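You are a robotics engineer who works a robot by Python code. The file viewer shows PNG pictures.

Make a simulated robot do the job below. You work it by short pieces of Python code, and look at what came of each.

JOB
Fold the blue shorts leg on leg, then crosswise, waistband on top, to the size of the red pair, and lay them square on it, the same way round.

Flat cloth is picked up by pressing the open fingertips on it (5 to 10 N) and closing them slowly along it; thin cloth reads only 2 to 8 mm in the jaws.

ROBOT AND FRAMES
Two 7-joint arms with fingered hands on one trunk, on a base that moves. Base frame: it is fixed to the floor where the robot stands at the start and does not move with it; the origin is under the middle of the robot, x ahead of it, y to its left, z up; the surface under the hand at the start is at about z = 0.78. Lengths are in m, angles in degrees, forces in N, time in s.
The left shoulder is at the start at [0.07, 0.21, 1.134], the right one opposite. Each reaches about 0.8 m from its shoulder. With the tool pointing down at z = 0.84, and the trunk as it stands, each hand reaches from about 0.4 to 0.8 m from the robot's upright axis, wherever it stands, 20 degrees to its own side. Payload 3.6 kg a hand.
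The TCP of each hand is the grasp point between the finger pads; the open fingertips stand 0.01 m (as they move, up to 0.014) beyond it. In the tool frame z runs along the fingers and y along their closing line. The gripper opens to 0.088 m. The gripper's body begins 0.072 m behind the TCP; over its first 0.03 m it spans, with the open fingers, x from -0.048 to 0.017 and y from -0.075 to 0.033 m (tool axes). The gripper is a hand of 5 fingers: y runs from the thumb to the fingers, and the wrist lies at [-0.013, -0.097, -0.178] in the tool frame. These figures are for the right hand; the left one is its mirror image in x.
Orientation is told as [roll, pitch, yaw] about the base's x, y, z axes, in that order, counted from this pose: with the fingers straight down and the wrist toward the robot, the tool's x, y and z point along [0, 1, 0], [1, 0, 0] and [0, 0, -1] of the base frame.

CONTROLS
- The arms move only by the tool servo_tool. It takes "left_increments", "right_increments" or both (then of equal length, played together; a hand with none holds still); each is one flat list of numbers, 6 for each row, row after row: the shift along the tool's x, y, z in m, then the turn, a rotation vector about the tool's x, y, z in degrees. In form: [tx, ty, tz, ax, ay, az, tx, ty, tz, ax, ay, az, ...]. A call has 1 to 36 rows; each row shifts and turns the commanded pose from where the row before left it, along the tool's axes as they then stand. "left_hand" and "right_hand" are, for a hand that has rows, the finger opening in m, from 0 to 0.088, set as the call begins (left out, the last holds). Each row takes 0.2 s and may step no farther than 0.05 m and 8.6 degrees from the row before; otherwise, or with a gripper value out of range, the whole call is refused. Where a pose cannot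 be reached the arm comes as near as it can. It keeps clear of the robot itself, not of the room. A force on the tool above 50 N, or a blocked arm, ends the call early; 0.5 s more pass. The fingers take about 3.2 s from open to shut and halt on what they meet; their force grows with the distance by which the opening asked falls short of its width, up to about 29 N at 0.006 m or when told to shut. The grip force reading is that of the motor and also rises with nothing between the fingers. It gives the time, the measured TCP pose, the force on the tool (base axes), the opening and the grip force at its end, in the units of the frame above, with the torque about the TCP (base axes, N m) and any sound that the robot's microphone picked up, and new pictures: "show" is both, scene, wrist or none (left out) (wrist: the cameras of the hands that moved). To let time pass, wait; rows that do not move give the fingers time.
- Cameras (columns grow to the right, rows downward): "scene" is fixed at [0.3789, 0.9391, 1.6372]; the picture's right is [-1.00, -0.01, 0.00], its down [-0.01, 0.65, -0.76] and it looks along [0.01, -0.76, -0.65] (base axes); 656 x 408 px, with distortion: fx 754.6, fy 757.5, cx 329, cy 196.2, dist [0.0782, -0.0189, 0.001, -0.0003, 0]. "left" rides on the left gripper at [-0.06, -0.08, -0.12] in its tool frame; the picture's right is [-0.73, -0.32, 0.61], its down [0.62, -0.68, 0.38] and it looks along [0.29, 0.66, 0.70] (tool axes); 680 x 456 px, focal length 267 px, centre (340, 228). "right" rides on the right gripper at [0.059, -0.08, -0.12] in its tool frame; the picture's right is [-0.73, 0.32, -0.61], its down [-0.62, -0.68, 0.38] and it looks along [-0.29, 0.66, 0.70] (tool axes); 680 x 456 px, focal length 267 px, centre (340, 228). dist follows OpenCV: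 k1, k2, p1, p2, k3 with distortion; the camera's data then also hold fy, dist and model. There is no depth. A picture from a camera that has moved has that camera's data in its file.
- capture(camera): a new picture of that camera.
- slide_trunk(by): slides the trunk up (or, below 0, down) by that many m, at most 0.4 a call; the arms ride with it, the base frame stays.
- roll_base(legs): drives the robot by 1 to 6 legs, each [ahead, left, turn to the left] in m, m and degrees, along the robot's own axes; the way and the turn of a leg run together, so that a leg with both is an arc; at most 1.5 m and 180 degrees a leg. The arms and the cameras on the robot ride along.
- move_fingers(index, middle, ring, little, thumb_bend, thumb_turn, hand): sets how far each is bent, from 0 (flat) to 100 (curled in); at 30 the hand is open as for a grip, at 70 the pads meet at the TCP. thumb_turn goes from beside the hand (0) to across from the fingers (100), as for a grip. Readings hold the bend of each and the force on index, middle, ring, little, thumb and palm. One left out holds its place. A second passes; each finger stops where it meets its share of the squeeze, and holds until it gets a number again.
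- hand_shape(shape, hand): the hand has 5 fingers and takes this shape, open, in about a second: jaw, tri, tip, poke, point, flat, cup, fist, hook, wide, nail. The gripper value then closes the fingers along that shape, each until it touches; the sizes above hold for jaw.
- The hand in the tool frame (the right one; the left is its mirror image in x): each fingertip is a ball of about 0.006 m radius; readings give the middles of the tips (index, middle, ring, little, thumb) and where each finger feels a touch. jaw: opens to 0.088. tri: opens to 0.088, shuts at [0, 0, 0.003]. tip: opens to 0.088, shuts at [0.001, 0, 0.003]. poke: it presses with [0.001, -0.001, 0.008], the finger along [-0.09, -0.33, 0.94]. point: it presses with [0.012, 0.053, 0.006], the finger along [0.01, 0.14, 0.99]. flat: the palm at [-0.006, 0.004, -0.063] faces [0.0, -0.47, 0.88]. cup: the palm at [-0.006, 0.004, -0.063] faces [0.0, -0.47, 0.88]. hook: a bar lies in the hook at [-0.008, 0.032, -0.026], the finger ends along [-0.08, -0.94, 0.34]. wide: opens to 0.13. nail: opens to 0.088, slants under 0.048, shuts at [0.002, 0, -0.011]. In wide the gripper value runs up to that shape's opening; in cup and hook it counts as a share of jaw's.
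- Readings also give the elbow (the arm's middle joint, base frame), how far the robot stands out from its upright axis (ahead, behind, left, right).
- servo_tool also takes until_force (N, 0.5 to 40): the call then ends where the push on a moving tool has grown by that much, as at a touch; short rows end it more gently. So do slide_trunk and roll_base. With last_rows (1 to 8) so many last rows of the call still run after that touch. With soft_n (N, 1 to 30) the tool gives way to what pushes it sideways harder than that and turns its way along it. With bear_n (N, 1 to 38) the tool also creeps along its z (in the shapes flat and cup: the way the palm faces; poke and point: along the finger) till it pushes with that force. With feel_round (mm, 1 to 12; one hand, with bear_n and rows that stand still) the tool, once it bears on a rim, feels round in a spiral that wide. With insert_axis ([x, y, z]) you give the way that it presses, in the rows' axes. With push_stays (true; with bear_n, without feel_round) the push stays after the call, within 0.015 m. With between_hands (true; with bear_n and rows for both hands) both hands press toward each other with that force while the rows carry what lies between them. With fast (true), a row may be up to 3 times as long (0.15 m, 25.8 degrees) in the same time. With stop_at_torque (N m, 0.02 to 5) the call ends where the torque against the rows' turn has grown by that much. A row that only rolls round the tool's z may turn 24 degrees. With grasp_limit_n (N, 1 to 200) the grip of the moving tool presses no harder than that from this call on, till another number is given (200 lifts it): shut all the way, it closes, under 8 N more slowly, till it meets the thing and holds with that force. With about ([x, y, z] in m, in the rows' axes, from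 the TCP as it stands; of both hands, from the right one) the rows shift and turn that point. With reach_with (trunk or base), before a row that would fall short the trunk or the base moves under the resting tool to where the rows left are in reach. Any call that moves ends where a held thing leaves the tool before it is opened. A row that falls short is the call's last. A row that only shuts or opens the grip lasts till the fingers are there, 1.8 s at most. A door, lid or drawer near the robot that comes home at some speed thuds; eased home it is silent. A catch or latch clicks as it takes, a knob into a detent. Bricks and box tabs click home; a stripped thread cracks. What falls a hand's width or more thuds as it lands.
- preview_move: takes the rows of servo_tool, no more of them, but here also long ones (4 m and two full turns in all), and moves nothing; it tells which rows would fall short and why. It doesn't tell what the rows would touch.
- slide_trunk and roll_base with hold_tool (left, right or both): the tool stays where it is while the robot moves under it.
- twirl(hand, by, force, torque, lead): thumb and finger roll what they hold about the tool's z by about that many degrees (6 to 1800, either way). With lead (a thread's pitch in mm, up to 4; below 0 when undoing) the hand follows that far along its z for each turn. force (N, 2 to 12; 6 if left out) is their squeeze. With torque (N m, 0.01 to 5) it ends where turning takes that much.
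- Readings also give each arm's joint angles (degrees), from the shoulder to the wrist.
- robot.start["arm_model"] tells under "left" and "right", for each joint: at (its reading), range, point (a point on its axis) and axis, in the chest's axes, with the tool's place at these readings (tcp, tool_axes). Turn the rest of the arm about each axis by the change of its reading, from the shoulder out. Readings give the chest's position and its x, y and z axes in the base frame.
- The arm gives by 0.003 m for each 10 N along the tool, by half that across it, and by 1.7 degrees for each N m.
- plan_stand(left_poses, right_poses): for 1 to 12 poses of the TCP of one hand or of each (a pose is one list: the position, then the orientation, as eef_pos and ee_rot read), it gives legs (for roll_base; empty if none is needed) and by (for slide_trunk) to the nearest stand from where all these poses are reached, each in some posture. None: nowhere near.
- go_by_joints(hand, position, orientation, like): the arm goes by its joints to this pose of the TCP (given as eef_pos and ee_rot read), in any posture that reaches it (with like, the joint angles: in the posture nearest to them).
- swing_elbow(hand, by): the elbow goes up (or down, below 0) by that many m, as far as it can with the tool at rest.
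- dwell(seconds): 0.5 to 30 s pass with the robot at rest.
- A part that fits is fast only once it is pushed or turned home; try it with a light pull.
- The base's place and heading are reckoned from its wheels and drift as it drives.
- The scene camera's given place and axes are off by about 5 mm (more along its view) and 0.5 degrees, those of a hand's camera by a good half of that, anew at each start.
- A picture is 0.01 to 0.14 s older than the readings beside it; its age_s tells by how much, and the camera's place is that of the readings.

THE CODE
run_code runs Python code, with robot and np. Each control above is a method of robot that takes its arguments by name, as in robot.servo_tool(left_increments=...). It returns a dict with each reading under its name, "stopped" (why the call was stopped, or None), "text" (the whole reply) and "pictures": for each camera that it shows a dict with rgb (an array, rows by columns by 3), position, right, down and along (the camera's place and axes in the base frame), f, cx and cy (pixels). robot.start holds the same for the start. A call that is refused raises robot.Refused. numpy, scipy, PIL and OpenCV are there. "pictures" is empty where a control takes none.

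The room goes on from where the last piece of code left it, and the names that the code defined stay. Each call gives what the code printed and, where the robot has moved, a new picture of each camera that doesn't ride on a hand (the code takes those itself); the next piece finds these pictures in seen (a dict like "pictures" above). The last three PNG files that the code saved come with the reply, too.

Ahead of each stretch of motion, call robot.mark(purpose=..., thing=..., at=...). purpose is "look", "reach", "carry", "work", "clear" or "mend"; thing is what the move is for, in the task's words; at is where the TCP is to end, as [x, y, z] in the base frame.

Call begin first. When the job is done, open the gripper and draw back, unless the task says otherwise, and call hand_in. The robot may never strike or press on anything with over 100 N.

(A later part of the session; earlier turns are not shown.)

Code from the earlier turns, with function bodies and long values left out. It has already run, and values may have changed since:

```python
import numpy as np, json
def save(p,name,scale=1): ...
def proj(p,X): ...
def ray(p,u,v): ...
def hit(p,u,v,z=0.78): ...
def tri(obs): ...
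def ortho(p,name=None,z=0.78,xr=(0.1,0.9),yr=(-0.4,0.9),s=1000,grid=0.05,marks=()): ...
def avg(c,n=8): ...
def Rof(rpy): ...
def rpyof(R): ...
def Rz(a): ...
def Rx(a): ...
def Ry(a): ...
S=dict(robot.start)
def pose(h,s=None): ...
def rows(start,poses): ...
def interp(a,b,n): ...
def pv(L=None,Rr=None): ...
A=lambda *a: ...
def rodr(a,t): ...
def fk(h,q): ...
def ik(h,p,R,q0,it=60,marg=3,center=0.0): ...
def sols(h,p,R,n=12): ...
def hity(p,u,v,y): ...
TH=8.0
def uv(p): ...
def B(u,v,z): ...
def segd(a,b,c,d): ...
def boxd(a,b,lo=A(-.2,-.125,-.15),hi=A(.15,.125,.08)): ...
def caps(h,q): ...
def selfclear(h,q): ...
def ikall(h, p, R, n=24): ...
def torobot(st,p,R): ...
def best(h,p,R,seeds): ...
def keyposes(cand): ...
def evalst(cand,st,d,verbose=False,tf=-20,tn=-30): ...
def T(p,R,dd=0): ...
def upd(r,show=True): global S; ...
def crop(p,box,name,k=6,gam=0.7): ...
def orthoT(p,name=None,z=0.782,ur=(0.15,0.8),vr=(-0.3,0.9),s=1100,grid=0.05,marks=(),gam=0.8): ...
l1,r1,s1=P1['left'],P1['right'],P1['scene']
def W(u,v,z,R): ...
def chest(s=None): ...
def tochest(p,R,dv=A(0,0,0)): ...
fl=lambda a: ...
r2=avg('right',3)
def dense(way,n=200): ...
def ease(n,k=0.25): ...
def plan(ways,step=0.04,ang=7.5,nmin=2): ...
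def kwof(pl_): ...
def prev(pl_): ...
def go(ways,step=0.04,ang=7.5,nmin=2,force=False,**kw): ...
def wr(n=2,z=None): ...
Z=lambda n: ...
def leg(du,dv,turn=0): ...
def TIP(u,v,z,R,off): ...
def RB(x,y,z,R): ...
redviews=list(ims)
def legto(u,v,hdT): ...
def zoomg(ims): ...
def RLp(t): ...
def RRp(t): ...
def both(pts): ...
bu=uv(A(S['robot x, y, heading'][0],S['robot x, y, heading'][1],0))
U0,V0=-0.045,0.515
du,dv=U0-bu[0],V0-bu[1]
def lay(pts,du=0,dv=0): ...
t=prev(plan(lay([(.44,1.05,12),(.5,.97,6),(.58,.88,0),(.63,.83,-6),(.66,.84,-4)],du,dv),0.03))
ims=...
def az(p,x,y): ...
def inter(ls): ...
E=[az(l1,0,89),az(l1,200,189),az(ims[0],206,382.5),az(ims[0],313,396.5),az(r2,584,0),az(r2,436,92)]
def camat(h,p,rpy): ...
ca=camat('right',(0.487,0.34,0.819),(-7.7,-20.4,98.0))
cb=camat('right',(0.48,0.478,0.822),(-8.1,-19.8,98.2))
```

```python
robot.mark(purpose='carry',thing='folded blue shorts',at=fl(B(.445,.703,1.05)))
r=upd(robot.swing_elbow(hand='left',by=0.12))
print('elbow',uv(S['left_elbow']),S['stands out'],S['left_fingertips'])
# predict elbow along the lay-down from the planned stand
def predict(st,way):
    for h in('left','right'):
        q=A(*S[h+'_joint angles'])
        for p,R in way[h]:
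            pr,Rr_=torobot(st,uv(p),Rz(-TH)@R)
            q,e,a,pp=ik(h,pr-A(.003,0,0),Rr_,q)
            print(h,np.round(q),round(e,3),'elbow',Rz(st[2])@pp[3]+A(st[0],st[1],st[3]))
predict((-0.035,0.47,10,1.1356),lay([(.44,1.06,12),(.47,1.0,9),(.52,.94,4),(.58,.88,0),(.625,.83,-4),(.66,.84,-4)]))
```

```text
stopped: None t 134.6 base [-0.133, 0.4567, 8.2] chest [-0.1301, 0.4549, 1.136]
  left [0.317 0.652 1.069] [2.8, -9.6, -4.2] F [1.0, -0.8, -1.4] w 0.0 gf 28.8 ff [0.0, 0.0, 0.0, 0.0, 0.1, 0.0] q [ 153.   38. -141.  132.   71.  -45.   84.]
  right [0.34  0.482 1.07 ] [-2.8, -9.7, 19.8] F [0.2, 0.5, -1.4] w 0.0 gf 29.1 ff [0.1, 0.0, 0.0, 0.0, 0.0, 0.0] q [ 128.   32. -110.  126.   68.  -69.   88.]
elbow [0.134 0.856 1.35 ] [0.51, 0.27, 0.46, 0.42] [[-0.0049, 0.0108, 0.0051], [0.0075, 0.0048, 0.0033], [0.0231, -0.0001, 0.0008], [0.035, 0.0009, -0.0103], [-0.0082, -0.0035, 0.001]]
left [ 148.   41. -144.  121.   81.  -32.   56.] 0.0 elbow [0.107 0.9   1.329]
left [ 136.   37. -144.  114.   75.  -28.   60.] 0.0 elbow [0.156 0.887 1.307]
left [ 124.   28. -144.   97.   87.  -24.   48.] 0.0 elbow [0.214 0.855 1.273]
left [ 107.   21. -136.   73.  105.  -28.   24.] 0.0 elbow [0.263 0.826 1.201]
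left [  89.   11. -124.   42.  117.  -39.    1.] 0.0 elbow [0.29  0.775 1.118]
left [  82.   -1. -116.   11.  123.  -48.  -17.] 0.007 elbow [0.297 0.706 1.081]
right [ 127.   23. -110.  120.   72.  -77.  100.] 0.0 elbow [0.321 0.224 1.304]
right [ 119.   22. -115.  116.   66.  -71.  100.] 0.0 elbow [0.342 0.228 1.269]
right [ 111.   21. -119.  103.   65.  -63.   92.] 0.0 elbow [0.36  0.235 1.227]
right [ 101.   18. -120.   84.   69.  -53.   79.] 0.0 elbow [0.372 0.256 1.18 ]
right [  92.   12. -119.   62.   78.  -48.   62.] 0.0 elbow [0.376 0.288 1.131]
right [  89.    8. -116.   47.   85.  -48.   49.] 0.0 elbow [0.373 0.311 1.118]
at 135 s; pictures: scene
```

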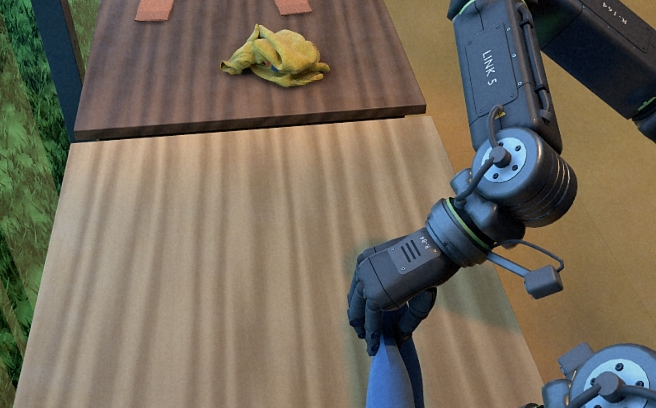

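```python
for st_ in [(-0.02,0.44,8,1.1356),(-0.015,0.43,10,1.1356),(-0.02,0.455,4,1.1356)]:
    print(st_, 'hands after roll',Rz(st_[2])@A(.472,.13,0)+A(st_[0],st_[1],0))
    predict(st_,lay([(.44,1.06,12),(.47,1.0,9),(.52,.94,4),(.625,.83,-4),(.66,.84,-4)]))
```

```text
(-0.02, 0.44, 8, 1.1356) hands after roll [0.429 0.634 0.   ]
left [ 150.   54. -144.  124.   81.  -39.   48.] 0.0 elbow [0.1   0.909 1.291]
left [ 138.   49. -144.  118.   75.  -33.   53.] 0.0 elbow [0.147 0.895 1.281]
left [ 125.   38. -143.  102.   83.  -27.   46.] 0.0 elbow [0.21  0.861 1.262]
left [  93.   21. -127.   53.  114.  -35.    4.] 0.0 elbow [0.298 0.783 1.135]
left [  87.   12. -119.   30.  121.  -44.  -10.] 0.0 elbow [0.313 0.736 1.105]
right [ 126.   14. -107.  116.   74.  -77.  102.] 0.0 elbow [0.331 0.225 1.307]
right [ 119.   14. -113.  112.   68.  -72.  102.] 0.0 elbow [0.352 0.229 1.272]
right [ 110.   14. -117.   99.   66.  -64.   94.] 0.0 elbow [0.37  0.234 1.227]
right [  91.    5. -119.   58.   79.  -49.   64.] 0.0 elbow [0.381 0.281 1.127]
right [  88.    1. -115.   43.   85.  -50.   50.] 0.0 elbow [0.376 0.305 1.112]
(-0.015, 0.43, 10, 1.1356) hands after roll [0.427 0.64  0.   ]
left [ 149.   53. -144.  123.   83.  -37.   46.] 0.0 elbow [0.094 0.899 1.295]
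left [ 138.   47. -144.  117.   76.  -31.   50.] 0.0 elbow [0.142 0.886 1.285]
left [ 124.   37. -143.  101.   86.  -26.   42.] 0.0 elbow [0.206 0.853 1.262]
left [  92.   19. -126.   51.  115.  -36.    2.] 0.0 elbow [0.295 0.775 1.131]
left [  85.    9. -118.   26.  122.  -46.  -14.] 0.0 elbow [0.312 0.721 1.098]
right [ 127.   14. -108.  116.   75.  -78.  104.] 0.0 elbow [0.34  0.227 1.312]
right [ 120.   14. -114.  113.   68.  -73.  104.] 0.0 elbow [0.362 0.231 1.276]
right [ 111.   14. -118.  101.   67.  -64.   96.] 0.0 elbow [0.38  0.234 1.232]
right [  92.    7. -120.   62.   78.  -49.   67.] 0.0 elbow [0.393 0.275 1.133]
right [  89.    3. -117.   48.   84.  -50.   54.] 0.0 elbow [0.389 0.295 1.12 ]
(-0.02, 0.455, 4, 1.1356) hands after roll [0.442 0.618 0.   ]
left [ 152.   60. -144.  128.   78.  -45.   51.] 0.0 elbow [0.113 0.932 1.274]
left [ 140.   54. -144.  122.   71.  -38.   56.] 0.0 elbow [0.157 0.917 1.268]
left [ 126.   44. -143.  107.   76.  -30.   51.] 0.0 elbow [0.219 0.881 1.257]
left [  96.   26. -131.   61.  111.  -32.   12.] 0.0 elbow [0.31  0.801 1.15 ]
left [  91.   20. -124.   44.  117.  -39.   -0.] 0.0 elbow [0.323 0.77  1.125]
right [ 125.   13. -106.  115.   73.  -75.  100.] 0.0 elbow [0.317 0.225 1.307]
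right [ 118.   12. -112.  110.   67.  -70.   99.] 0.0 elbow [0.338 0.23  1.271]
right [ 109.   11. -116.   98.   67.  -62.   91.] 0.0 elbow [0.356 0.236 1.226]
right [  90.    1. -118.   54.   81.  -49.   59.] 0.0 elbow [0.367 0.291 1.121]
right [  86.   -5. -114.   36.   87.  -50.   43.] 0.0 elbow [0.359 0.322 1.104]
at 135 s; pictures: none, as the robot has not moved
```

```python
robot.mark(purpose='carry',thing='folded blue shorts',at=fl(B(.422,.645,1.07)))
r=upd(robot.roll_base(legs=[legto(-0.02,0.435,10)]))
print('elbow',uv(S['left_elbow']),[uv(S[h+'_eef_pos']) for h in('left','right')],S['left_fingertips'])
ims=wr(1)
print(prev(plan(lay([(.44,1.06,10),(.47,1.0,8),(.52,.94,4),(.58,.88,0),(.625,.83,-4)]),0.03)))
orthoT(ims[0],'o.png',z=0.78,ur=(0.1,0.9),vr=(0.2,1.0),s=1200)
orthoT(ims[1],'o2.png',z=0.78,ur=(0.1,0.9),vr=(-0.4,0.9),s=900)
```

```text
stopped: stopped in leg 1: the robot was blocked (the scanner: something stands in the base's way); the commanded pose is now the measured one t 138.3 base [-0.0955, 0.4353, 15.7] chest [-0.0919, 0.4326, 1.136]
  left [0.326 0.685 1.069] [2.8, -9.6, 3.2] F [0.0, -0.7, -2.4] w 0.0 gf 28.9 ff [0.0, 0.0, 0.1, 0.0, 0.0, 0.1] q [ 153.   38. -141.  132.   71.  -45.   84.]
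  right [0.371 0.52  1.071] [-2.8, -9.7, 27.2] F [0.3, 1.2, -0.6] w 0.0 gf 28.5 ff [0.0, 0.0, 0.1, 0.0, 0.0, 0.0] q [ 128.   32. -110.  126.   68.  -69.   88.]
elbow [0.119 0.851 1.35 ] [array([0.418, 0.633, 1.069]), array([0.44 , 0.463, 1.07 ])] [[-0.0049, 0.0108, 0.0051], [0.0075, 0.0048, 0.0033], [0.0231, -0.0001, 0.0008], [0.035, 0.0009, -0.0103], [-0.0082, -0.0035, 0.001]]
every row is in reach
at 138 s; pictures: scene, w.png, o.png, o2.png
```

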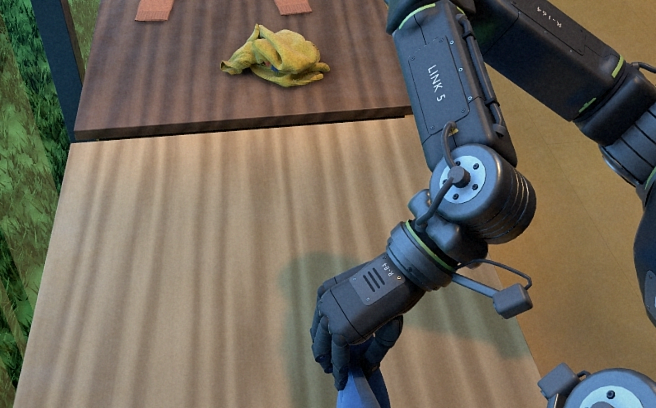

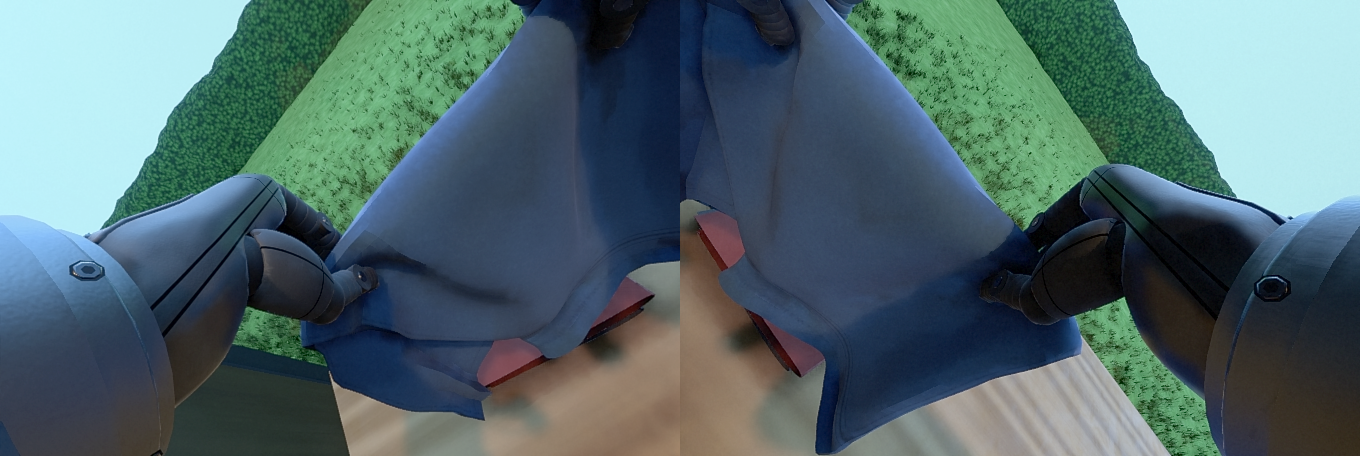

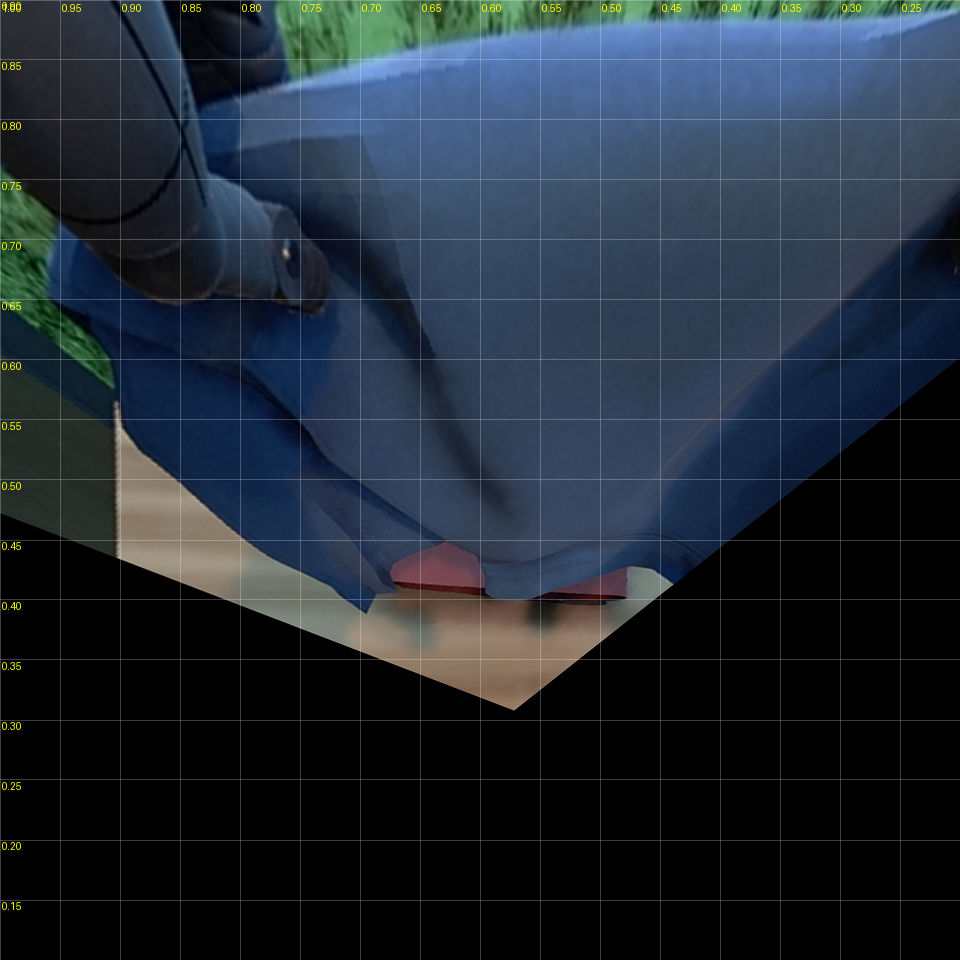

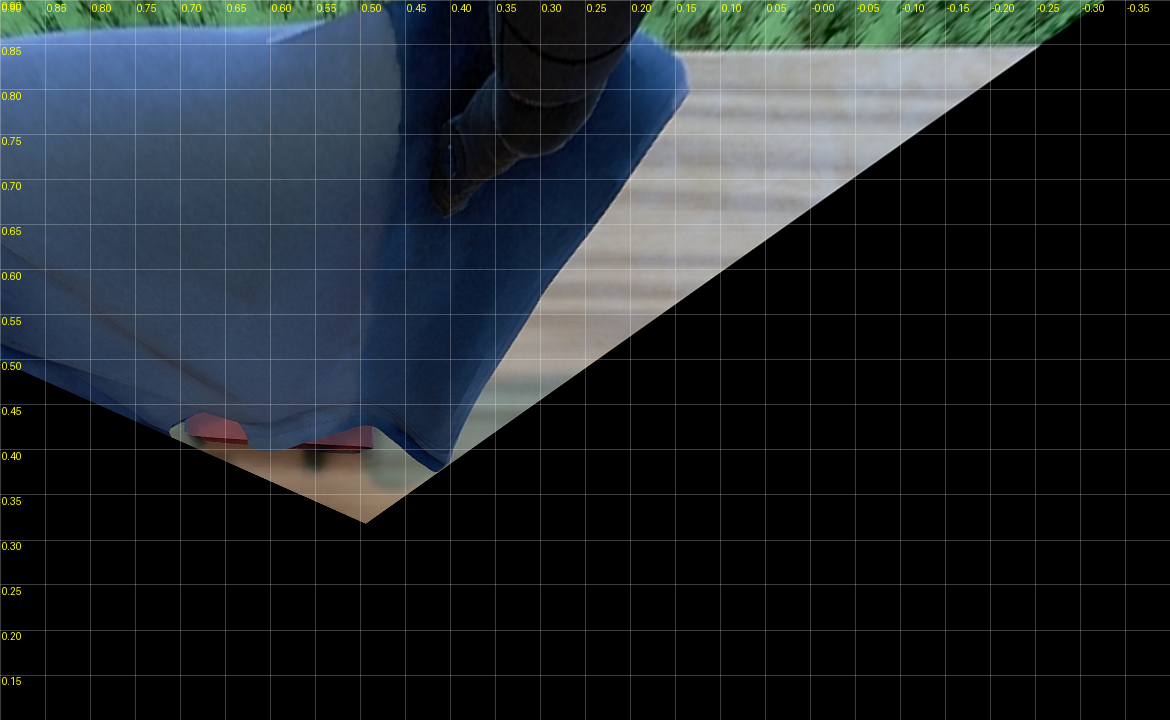

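```python
crop(ims[0],(470,260,680,420),'z.png',k=5,gam=0.6)
crop(ims[1],(0,190,170,400),'z2.png',k=5,gam=0.6)
X,e=tri([(ims[0],654,295.5),(ims[1],121,376)]); print('NR',uv(X),e)
bu=uv(A(*S['robot x, y, heading'][:2],0)); stn=(bu[0],bu[1],S['robot x, y, heading'][2]-TH,1.136); print(stn)
predict(stn,lay([(.42,1.05,11),(.42,1.02,9),(.445,.985,6),(.50,.925,1),(.56,.87,-3),(.622,.835,-6)]))
```

```text
NR [0.395 0.487 0.812] [array([-1.5, -0.9]), array([-1.2,  0.9])]
(np.float64(-0.033988549716903474), np.float64(0.4443547214648918), 7.699999999999999, 1.136)
left [ 149.   55. -144.  126.   79.  -40.   50.] 0.0 elbow [0.088 0.916 1.287]
left [ 144.   55. -144.  126.   75.  -39.   52.] 0.0 elbow [0.101 0.916 1.278]
left [ 136.   49. -144.  119.   75.  -35.   52.] 0.0 elbow [0.137 0.901 1.276]
left [ 123.   38. -142.  102.   85.  -29.   44.] 0.0 elbow [0.203 0.865 1.254]
left [ 107.   29. -136.   79.  103.  -30.   24.] 0.0 elbow [0.256 0.828 1.199]
left [  91.   18. -123.   45.  117.  -41.   -1.] 0.0 elbow [0.292 0.77  1.125]
right [ 125.   15. -107.  117.   73.  -77.  103.] 0.0 elbow [0.319 0.228 1.304]
right [ 122.   14. -110.  117.   71.  -76.  105.] 0.0 elbow [0.328 0.232 1.289]
right [ 117.   14. -113.  112.   69.  -71.  102.] 0.0 elbow [0.341 0.231 1.265]
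right [ 108.   14. -117.   99.   68.  -63.   92.] 0.0 elbow [0.358 0.235 1.219]
right [  99.   11. -119.   79.   73.  -54.   78.] 0.0 elbow [0.367 0.253 1.171]
right [  89.    4. -116.   52.   84.  -51.   56.] 0.0 elbow [0.365 0.291 1.121]
at 138 s; pictures: z.png, z2.png
```

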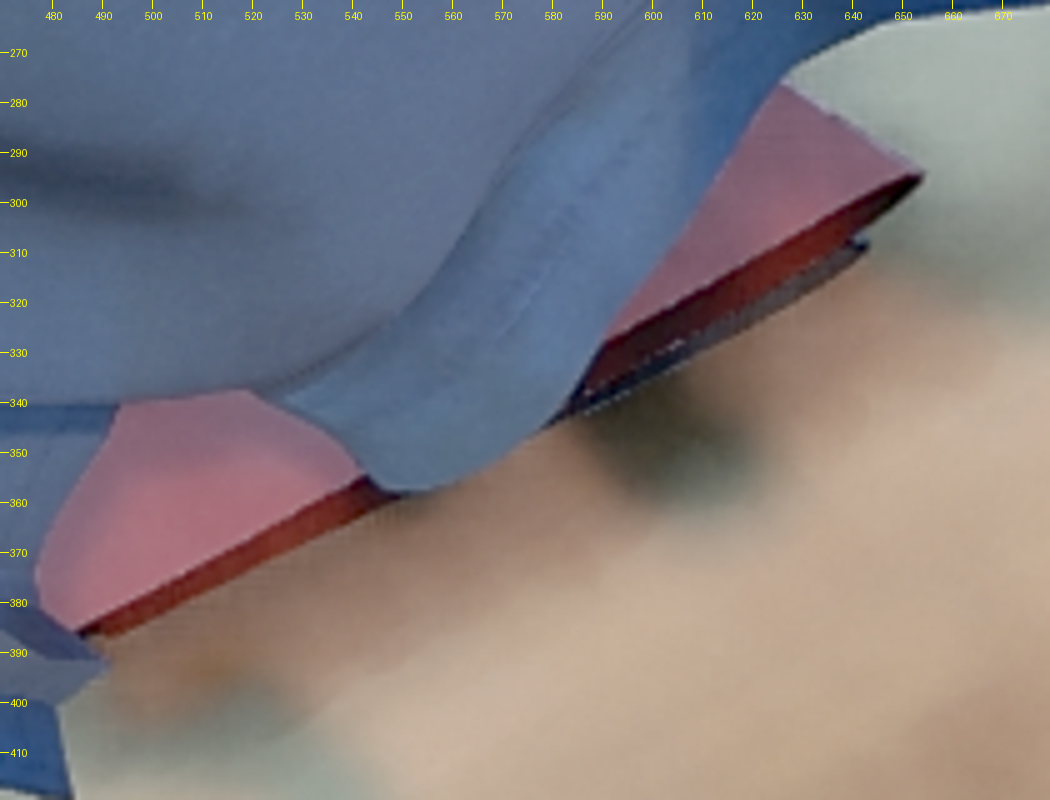

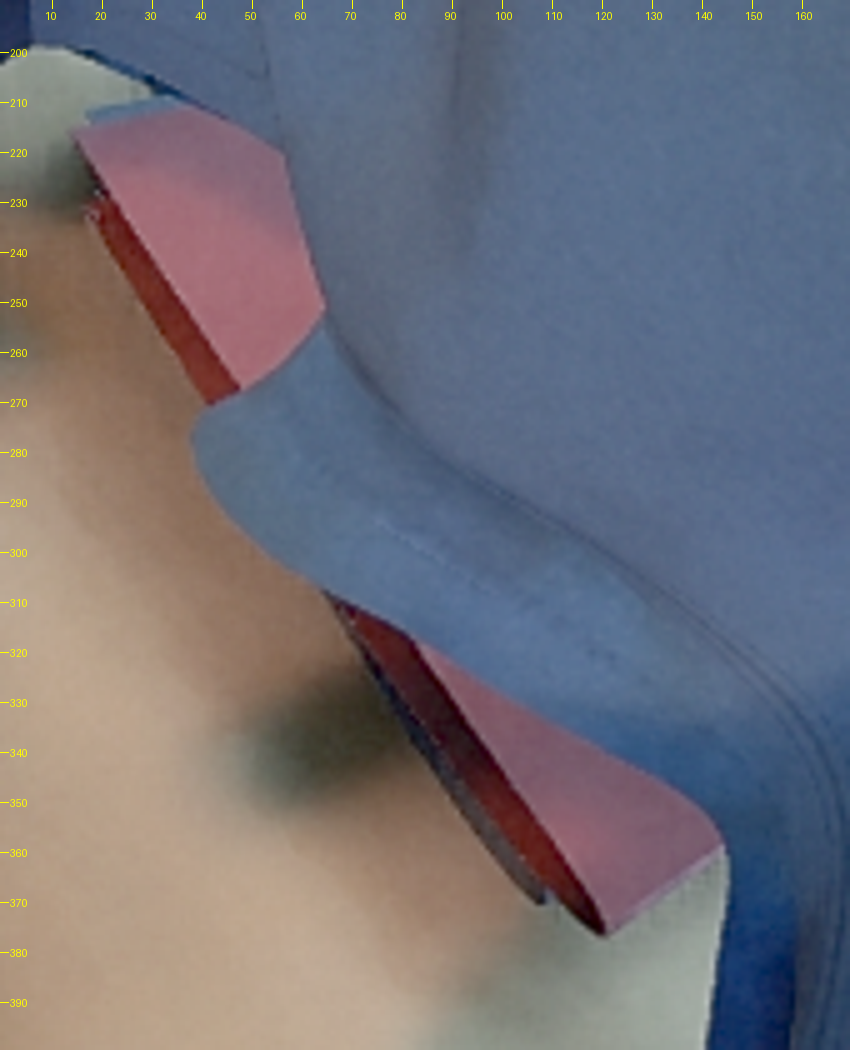

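```python
def lay2(pts):
    return {'left':[W(u+.0045,.699+.044*(.62-u),z,Rz(-2.5)@RLp(tl)) for u,z,tl,tr in pts],'right':[W(u-.0045,.5275+.044*(.62-u),z,Rz(-2.5)@RRp(tr)) for u,z,tl,tr in pts]}
predict(stn,lay2([(.425,1.045,0,9),(.43,1.02,-1,7),(.45,.99,-2,5)]))
robot.mark(purpose='carry',thing='folded blue shorts',at=fl(B(.43,.707,1.045)))
r=go(lay2([(.425,1.045,0,9)]),step=0.014,ang=3)
print('elbow',uv(S['left_elbow']),S['stands out'],S['left_fingertips'])
ims=wr(1)
```

```text
left [ 147.   48. -144.  116.  101.  -43.   34.] 0.0 elbow [0.111 0.894 1.306]
left [ 143.   48. -144.  116.   98.  -41.   36.] 0.0 elbow [0.125 0.894 1.298]
left [ 137.   44. -144.  111.   97.  -37.   36.] 0.0 elbow [0.151 0.884 1.289]
right [ 124.   14. -108.  115.   75.  -76.  101.] 0.0 elbow [0.322 0.231 1.299]
right [ 121.   14. -109.  114.   73.  -74.  101.] 0.0 elbow [0.33  0.233 1.285]
right [ 117.   14. -112.  110.   71.  -71.   99.] 0.0 elbow [0.341 0.233 1.265]
7 rows; every row is in reach
stopped: stopped in row 6 (left hand): the arm was blocked; the commanded pose is now the measured one t 139.8 base [-0.0955, 0.4352, 15.7] chest [-0.0919, 0.4322, 1.1364]
  left [0.326 0.728 1.056] [1.6, -1.5, -2.5] F [0.5, -0.5, -1.4] w 0.0 gf 29.0 ff [0.0, 0.1, 0.0, 0.1, 0.0, 0.0] q [ 143.   52. -133.  124.   84.  -50.   54.]
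  right [0.353 0.562 1.055] [-2.0, -6.9, 21.1] F [-0.5, 1.3, -1.0] w 0.0 gf 29.1 ff [0.0, 0.0, 0.0, 0.0, 0.0, 0.0] q [ 132.   18. -114.  120.   74.  -68.  100.]
   left uv [0.425 0.676 1.056]
   right uv [0.428 0.507 1.055]
elbow [0.118 0.902 1.289] [0.52, 0.27, 0.51, 0.35] [[-0.0049, 0.0108, 0.0051], [0.0075, 0.0048, 0.0033], [0.0231, -0.0001, 0.0008], [0.035, 0.0009, -0.0103], [-0.0082, -0.0035, 0.001]]
at 141 s; pictures: scene, w.png
```

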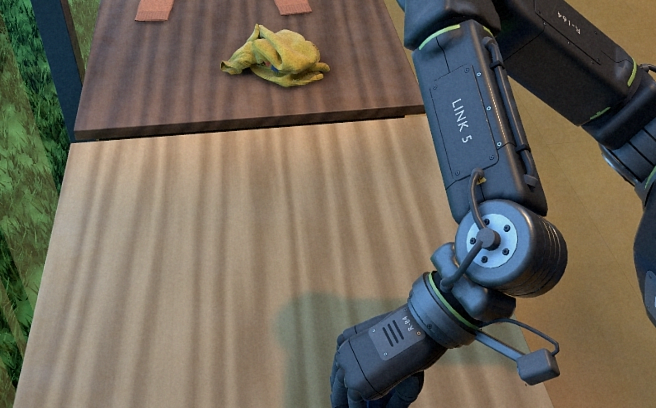

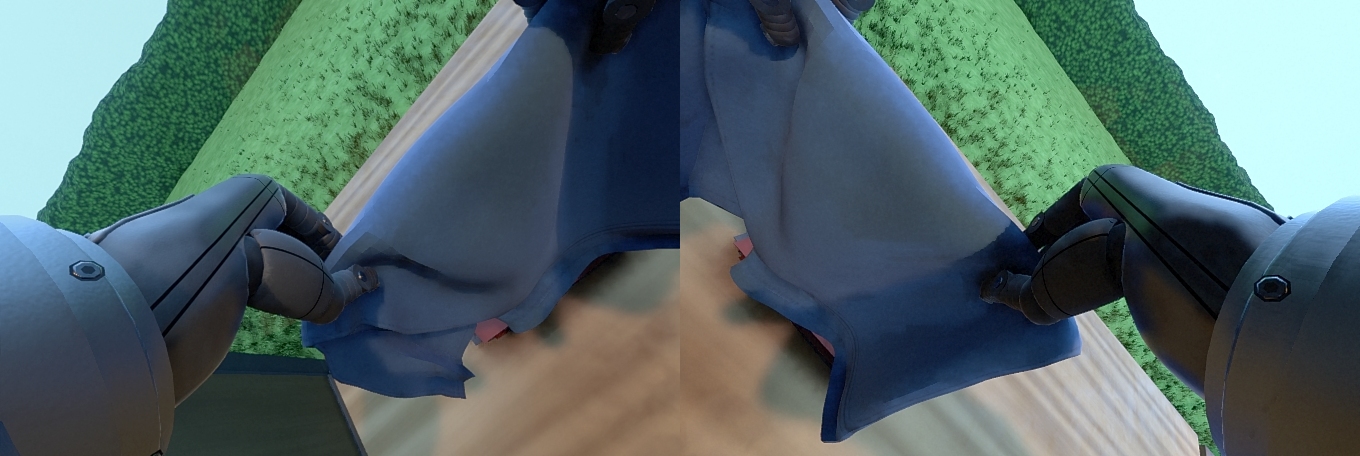

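```python
pts=[(.425,1.045,8,12),(.445,.985,4,8),(.50,.925,0,2),(.56,.87,-2,-2),(.622,.835,-4,-4),(.655,.845,0,0)]
def elbow_worst(st,p,R):
    pr,Rr_=torobot(st,uv(p),Rz(-TH)@R); w=pr+Rr_@A(.013,-.097,-.178); s=A(.07,.21,0); d=np.linalg.norm(w-s); n=(w-s)/d
    a=(0.306**2-0.293**2+d*d)/(2*d); r_=np.sqrt(max(0,.306**2-a*a)); c=Rz(st[2])@(s+a*n)+A(st[0],st[1],0); nv=(Rz(st[2])@n)[1]
    return round(c[1]+r_*np.sqrt(1-nv*nv),3),round(d,3)
def pvstand(st,way):
    out={h:[RB(*(lambda pr,Rr_:(pr[0],pr[1],pr[2],Rr_))(*torobot((st[0],st[1],st[2],0),uv(p),Rz(-TH)@R))) for p,R in way[h]] for h in way}
    return prev(plan(out,0.045,8))
for st_ in [(-0.034,0.444,7.7),(0.0,0.37,12),(0.005,0.34,15),(0.01,0.33,18),(0.02,0.31,20)]:
    st_=st_+(1.136,); way=lay2(pts)
    print(st_,[elbow_worst(st_,p,R) for p,R in way['left']]); print('   ',pvstand(st_,way))
```

```text
(-0.034, 0.444, 7.7, 1.136) [(np.float64(0.944), np.float64(0.339)), (np.float64(0.937), np.float64(0.361)), (np.float64(0.908), np.float64(0.427)), (np.float64(0.865), np.float64(0.497)), (np.float64(0.79), np.float64(0.569)), (np.float64(0.754), np.float64(0.588))]
    every row is in reach
(0.0, 0.37, 12, 1.136) [(np.float64(0.89), np.float64(0.347)), (np.float64(0.885), np.float64(0.367)), (np.float64(0.863), np.float64(0.429)), (np.float64(0.825), np.float64(0.496)), (np.float64(0.758), np.float64(0.566)), (np.float64(0.727), np.float64(0.584))]
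    every row is in reach
(0.005, 0.34, 15, 1.136) [(np.float64(0.863), np.float64(0.366)), (np.float64(0.858), np.float64(0.386)), (np.float64(0.837), np.float64(0.445)), (np.float64(0.797), np.float64(0.511)), (np.float64(0.72), np.float64(0.58)), (np.float64(0.668), np.float64(0.598))]
    every row is in reach
(0.01, 0.33, 18, 1.136) [(np.float64(0.853), np.float64(0.377)), (np.float64(0.848), np.float64(0.396)), (np.float64(0.826), np.float64(0.455)), (np.float64(0.784), np.float64(0.521)), (np.float64(0.695), np.float64(0.589)), (np.float64(0.643), np.float64(0.607))]
    left hand would fall short: row 12 (row 12: the arm is stretched; short by 0.009 m and 1.0 degrees; the last pose is in reach with the trunk moved by -0.05 m; with reach_with the robot looks for a place from which the rows are in reach)
(0.02, 0.31, 20, 1.136) [(np.float64(0.834), np.float64(0.385)), (np.float64(0.83), np.float64(0.404)), (np.float64(0.809), np.float64(0.462)), (np.float64(0.768), np.float64(0.526)), (np.float64(0.672), np.float64(0.593)), (np.float64(0.633), np.float64(0.611))]
    left hand would fall short: row 12 (row 12: the arm is stretched; short by 0.018 m and 2.0 degrees; the last pose is in reach with the trunk moved by -0.05 m; with reach_with the robot looks for a place from which the rows are in reach)
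at 142 s; pictures: scene
```

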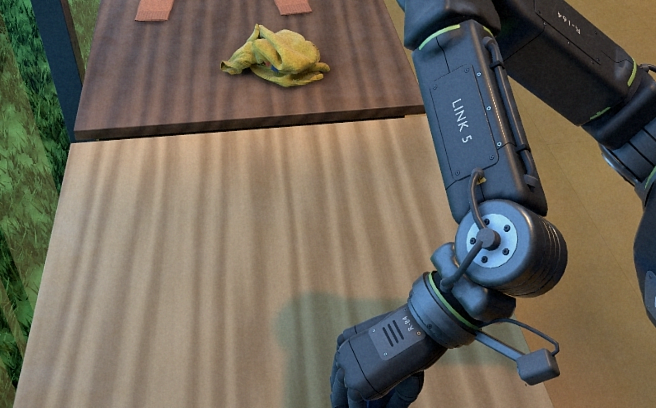

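```python
robot.mark(purpose='mend',thing='keep the left elbow clear of the pillar while holding the folded blue shorts',at=fl(S['left_eef_pos']))
r=upd(robot.roll_base(legs=[legto(0.01,0.338,14.5)],hold_tool='both'))
print('elbow',uv(S['left_elbow']),[uv(S[h+'_eef_pos']) for h in('left','right')],S['left_fingertips'],S['right_fingertips'])
bu=uv(A(*S['robot x, y, heading'][:2],0)); stn=(bu[0],bu[1],S['robot x, y, heading'][2]-TH,1.136); print(stn,[elbow_worst(stn,p,R) for p,R in lay2(pts)['left']])
print(prev(plan(lay2(pts),0.03)))
ims=wr(1)
```

```text
stopped: None t 145.0 base [-0.0384, 0.3302, 22.3] chest [-0.0337, 0.3337, 1.1364]
  left [0.327 0.728 1.055] [1.5, -1.5, -2.3] F [0.4, -0.9, -2.1] w 0.0 gf 28.6 ff [0.0, 0.1, 0.0, 0.0, 0.0, 0.0] q [ 143.   64. -134.  121.   91.  -51.   31.]
  right [0.353 0.561 1.055] [-1.8, -6.8, 21.5] F [-0.4, 0.7, -1.5] w 0.0 gf 29.1 ff [0.1, 0.0, 0.1, 0.0, 0.0, 0.0] q [ 131.    6. -109.  112.   80.  -75.  108.]
elbow [0.067 0.838 1.249] [array([0.425, 0.676, 1.055]), array([0.428, 0.507, 1.055])] [[-0.0049, 0.0108, 0.0051], [0.0075, 0.0048, 0.0033], [0.0231, -0.0001, 0.0008], [0.035, 0.0009, -0.0103], [-0.0082, -0.0035, 0.001]] [[0.0061, 0.0077, 0.0048], [-0.0099, 0.002, 0.004], [-0.0227, -0.0008, -0.0012], [-0.036, -0.0002, -0.0104], [0.0057, -0.0126, 0.0033]]
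(np.float64(0.007928664097337309), np.float64(0.332330763375333), 14.3, 1.136) [(np.float64(0.856), np.float64(0.366)), (np.float64(0.852), np.float64(0.385)), (np.float64(0.832), np.float64(0.443)), (np.float64(0.794), np.float64(0.509)), (np.float64(0.721), np.float64(0.577)), (np.float64(0.679), np.float64(0.595))]
every row is in reach
at 146 s; pictures: scene, w.png
```

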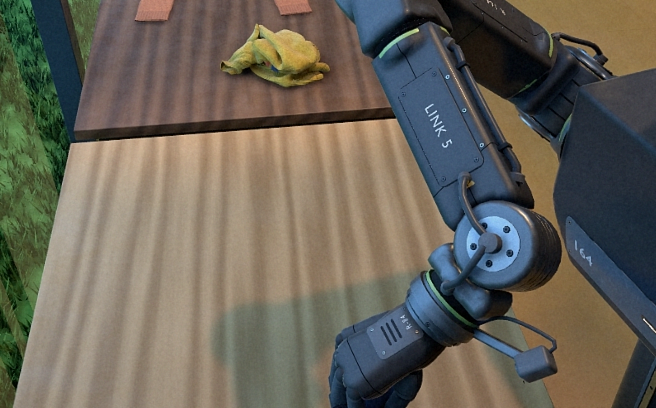

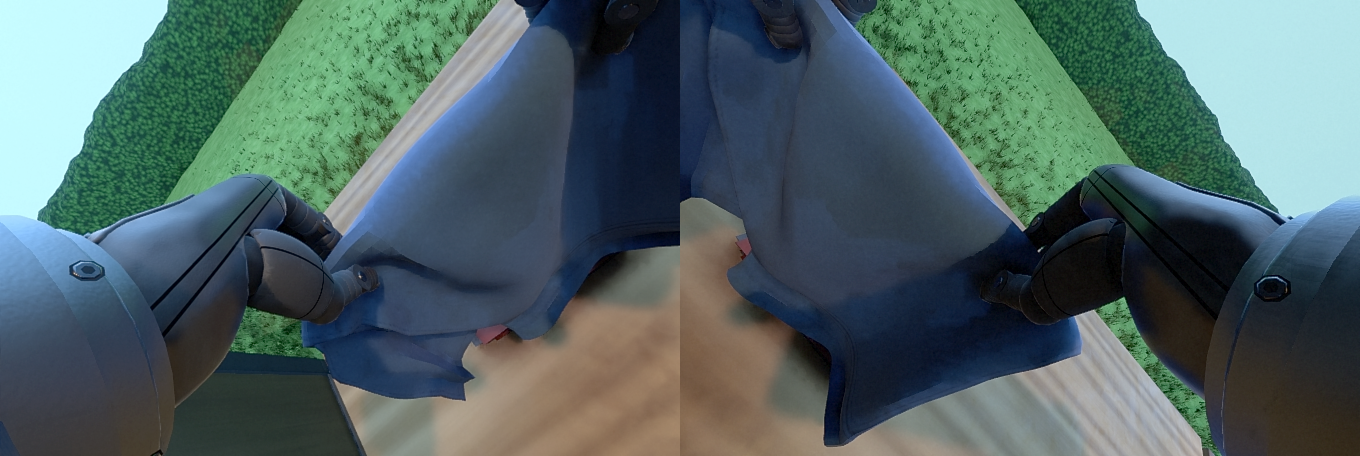

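```python
print('NLw',uv(hit(ims[1],55,238,0.81)))
robot.mark(purpose='carry',thing='folded blue shorts onto the red pair',at=fl(B(.626,.699,.83)))
r=go(lay2([(.42,1.043,5,10),(.425,1.015,4,9),(.45,.98,3,7),(.50,.925,0,2)]),step=0.012,ang=3)
print('elbow',uv(S['left_elbow']))
ims=wr(2)
orthoT(ims[0],'o.png',z=0.815,ur=(0.3,0.7),vr=(0.4,0.9),s=1600)
orthoT(ims[1],'o2.png',z=0.815,ur=(0.3,0.7),vr=(0.4,0.9),s=1600)
```

```text
NLw [0.412 0.682 0.81 ]
20 rows; every row is in reach
stopped: None t 151.2 base [-0.0385, 0.3303, 22.3] chest [-0.0331, 0.3338, 1.1364]
  left [0.402 0.767 0.925] [-0.1, 4.1, -6.7] F [-0.5, -0.1, -1.1] w 0.0 gf 28.9 ff [0.0, 0.1, 0.0, 0.0, 0.0, 0.1] q [ 109.   54. -121.   98.   91.  -42.   15.]
  right [0.417 0.596 0.925] [-0.2, 2.1, 17.4] F [-0.9, 1.9, -0.1] w 0.0 gf 28.4 ff [0.0, 0.0, 0.0, 0.0, 0.0, 0.0] q [ 111.    1. -118.   94.   73.  -66.  104.]
   left uv [0.505 0.704 0.925]
   right uv [0.496 0.532 0.925]
elbow [0.157 0.828 1.188]
at 151 s; pictures: scene, w.png, o.png, o2.png
```

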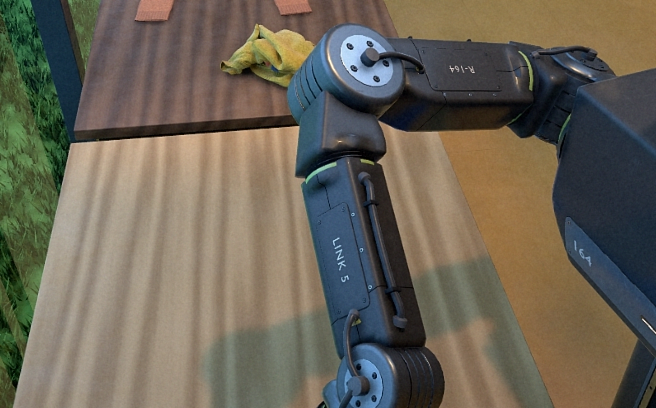

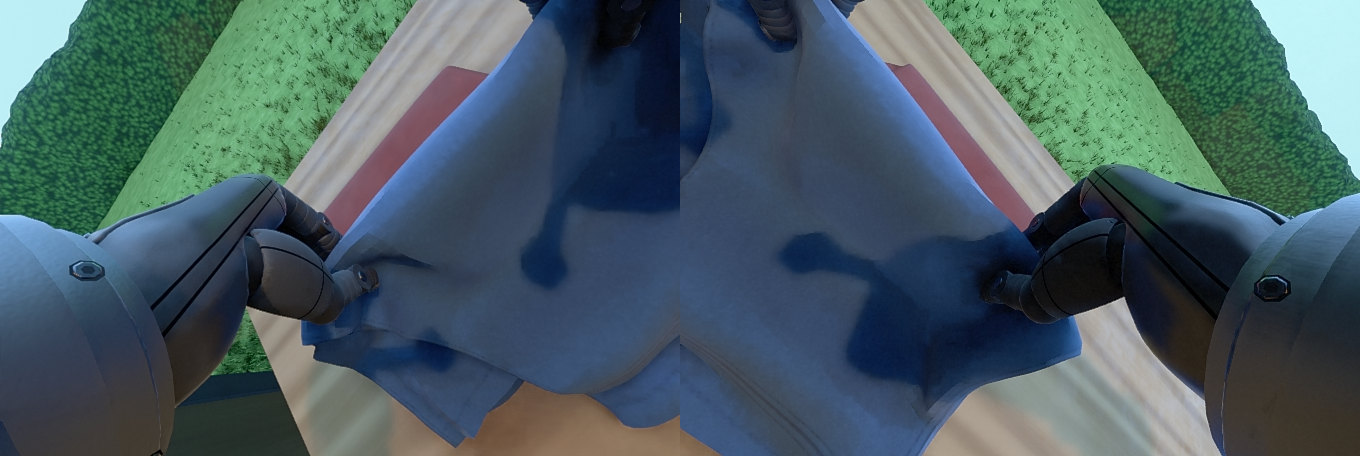

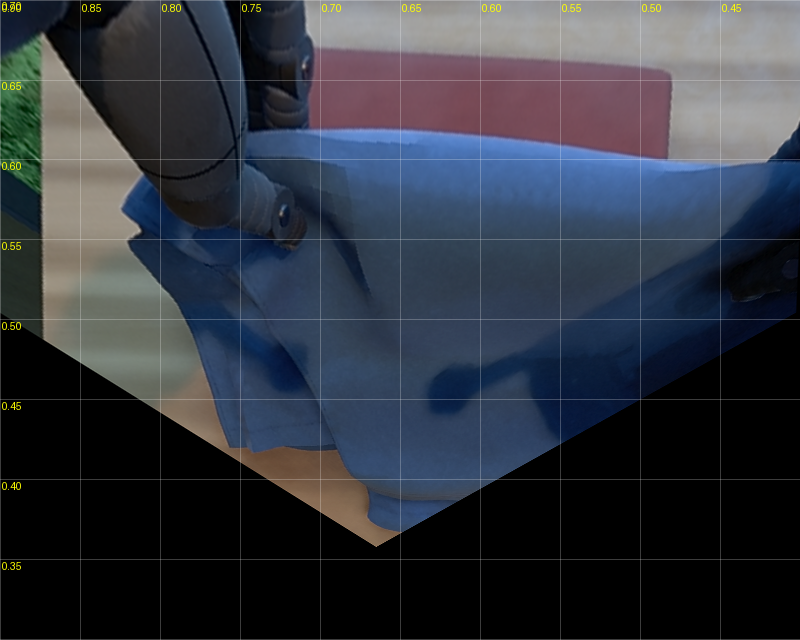

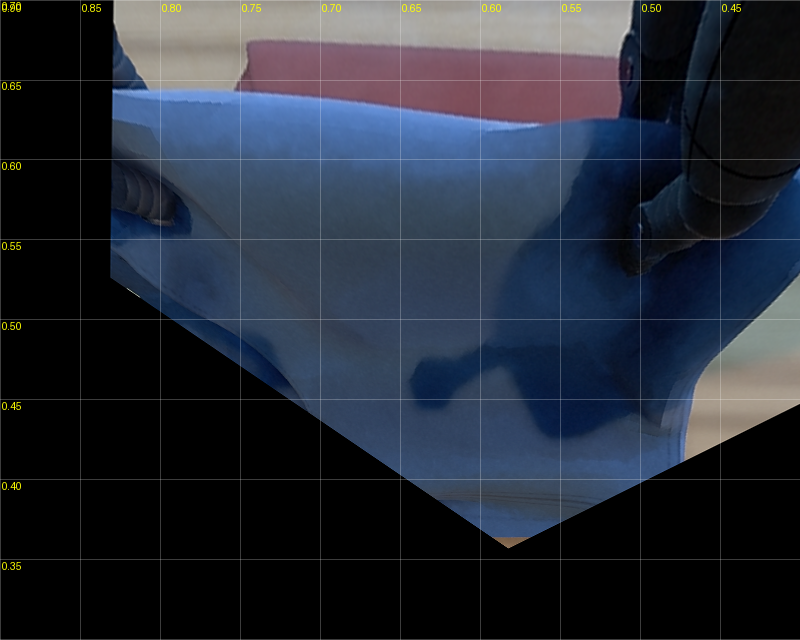

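```python
def lay2(pts):
    return {'left':[W(u+.0055,.701+.044*(.62-u),z,Rz(-3)@RLp(tl)) for u,z,tl,tr in pts],'right':[W(u-.0055,.5295+.044*(.62-u),z,Rz(-3)@RRp(tr)) for u,z,tl,tr in pts]}
robot.mark(purpose='carry',thing='folded blue shorts onto the red pair',at=fl(B(.622,.701,.836)))
r=go(lay2([(.55,.90,-1,-1),(.59,.865,-3,-3),(.615,.838,-4,-4)]),step=0.012,ang=3)
ims=wr(2)
orthoT(ims[0],'o.png',z=0.822,ur=(0.4,0.75),vr=(0.4,0.9),s=1600)
orthoT(ims[1],'o2.png',z=0.822,ur=(0.4,0.75),vr=(0.4,0.9),s=1600)
```

```text
15 rows; every row is in reach
stopped: None t 155.8 base [-0.0385, 0.3303, 22.3] chest [-0.0326, 0.3335, 1.1368]
  left [0.517 0.781 0.839] [-0.8, 7.9, -7.1] F [-1.8, -0.7, -0.6] w 0.0 gf 29.7 ff [0.0, 0.1, 0.0, 0.0, 0.1, 0.1] q [  88.   28. -111.   51.  109.  -43.  -11.]
  right [0.53  0.609 0.838] [0.5, 8.1, 17.1] F [-0.8, 1.0, 1.0] w 0.0 gf 29.4 ff [0.0, 0.0, 0.0, 0.1, 0.0, 0.0] q [  91.   -1. -116.   58.   75.  -57.   75.]
   left uv [0.621 0.701 0.839]
   right uv [0.609 0.53  0.838]
at 156 s; pictures: scene, w.png, o.png, o2.png
```

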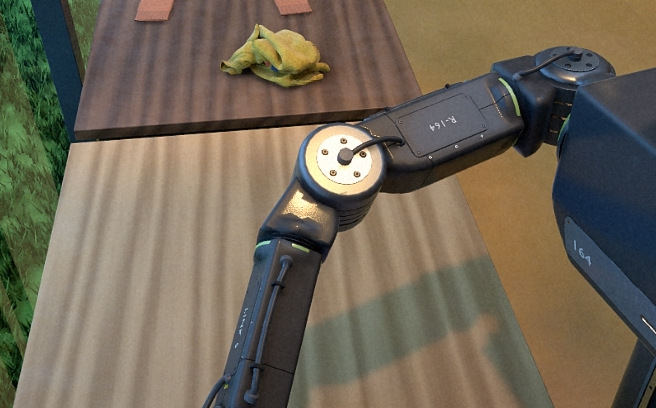

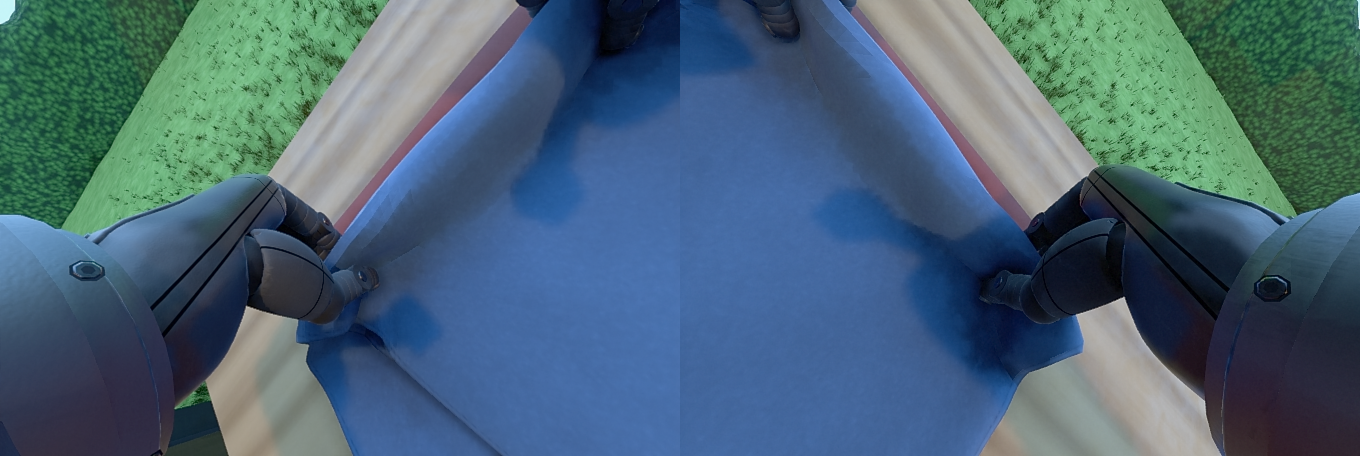

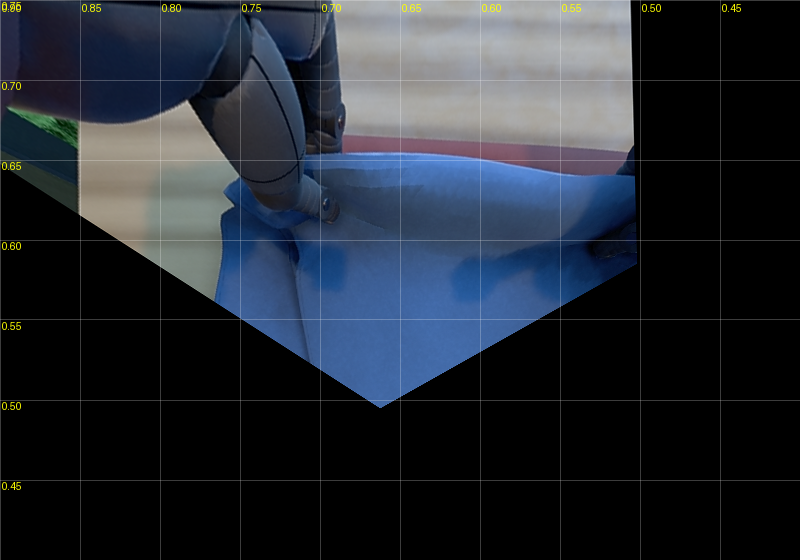

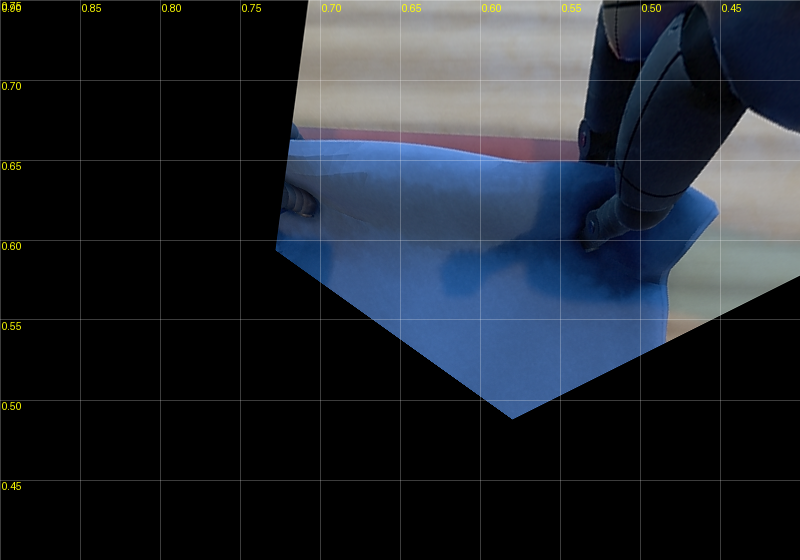

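```python
robot.mark(purpose='carry',thing='folded blue shorts onto the red pair',at=fl(B(.628,.701,.836)))
r=go(lay2([(.623,.835,-4,-4)]),step=0.005,ang=3)
robot.mark(purpose='clear',thing='folded blue shorts',at=fl(B(.655,.70,.846)))
pl_=plan(lay2([(.648,.846,0,0)]),0.004,2,nmin=10); t=prev(pl_); print(t)
assert 'every row' in t
pl_={h:np.vstack([np.zeros((1,6)),x,np.zeros((1,6))]) for h,x in pl_.items()}
r=upd(robot.servo_tool(**kwof(pl_),left_hand=0.066,right_hand=0.066))
ims=wr(2)
```

```text
2 rows; every row is in reach
stopped: None t 156.7 base [-0.0385, 0.3303, 22.3] chest [-0.0328, 0.3334, 1.1358]
  left [0.524 0.782 0.836] [-0.9, 7.9, -7.1] F [-1.8, -1.7, -0.4] w 0.0 gf 28.3 ff [0.0, 0.0, 0.1, 0.0, 0.1, 0.0] q [  86.   26. -109.   46.  110.  -44.  -14.]
  right [0.538 0.61  0.835] [0.9, 8.0, 17.3] F [-2.5, 0.7, 1.8] w 0.0 gf 29.4 ff [0.0, 0.1, 0.0, 0.0, 0.0, 0.0] q [  88.   -1. -112.   55.   73.  -58.   72.]
   left uv [0.628 0.701 0.836]
   right uv [0.617 0.529 0.835]
every row is in reach
stopped: None t 160.9 base [-0.0385, 0.3303, 22.3] chest [-0.0322, 0.3336, 1.1362]
  left [0.55  0.783 0.846] [0.0, 3.9, -7.0] F [-0.2, -0.2, -0.4] w 0.0655 gf 0.2 ff [0.0, 0.1, 0.0, 0.0, 0.0, 0.1] q [  85.   22. -106.   39.  111.  -43.  -18.]
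  right [0.563 0.613 0.846] [0.1, 3.7, 17.1] F [-0.1, 0.6, 0.0] w 0.0654 gf 0.2 ff [0.0, 0.0, 0.0, 0.0, 0.0, 0.0] q [  86.   -1. -106.   51.   64.  -59.   70.]
at 161 s; pictures: scene, w.png
```

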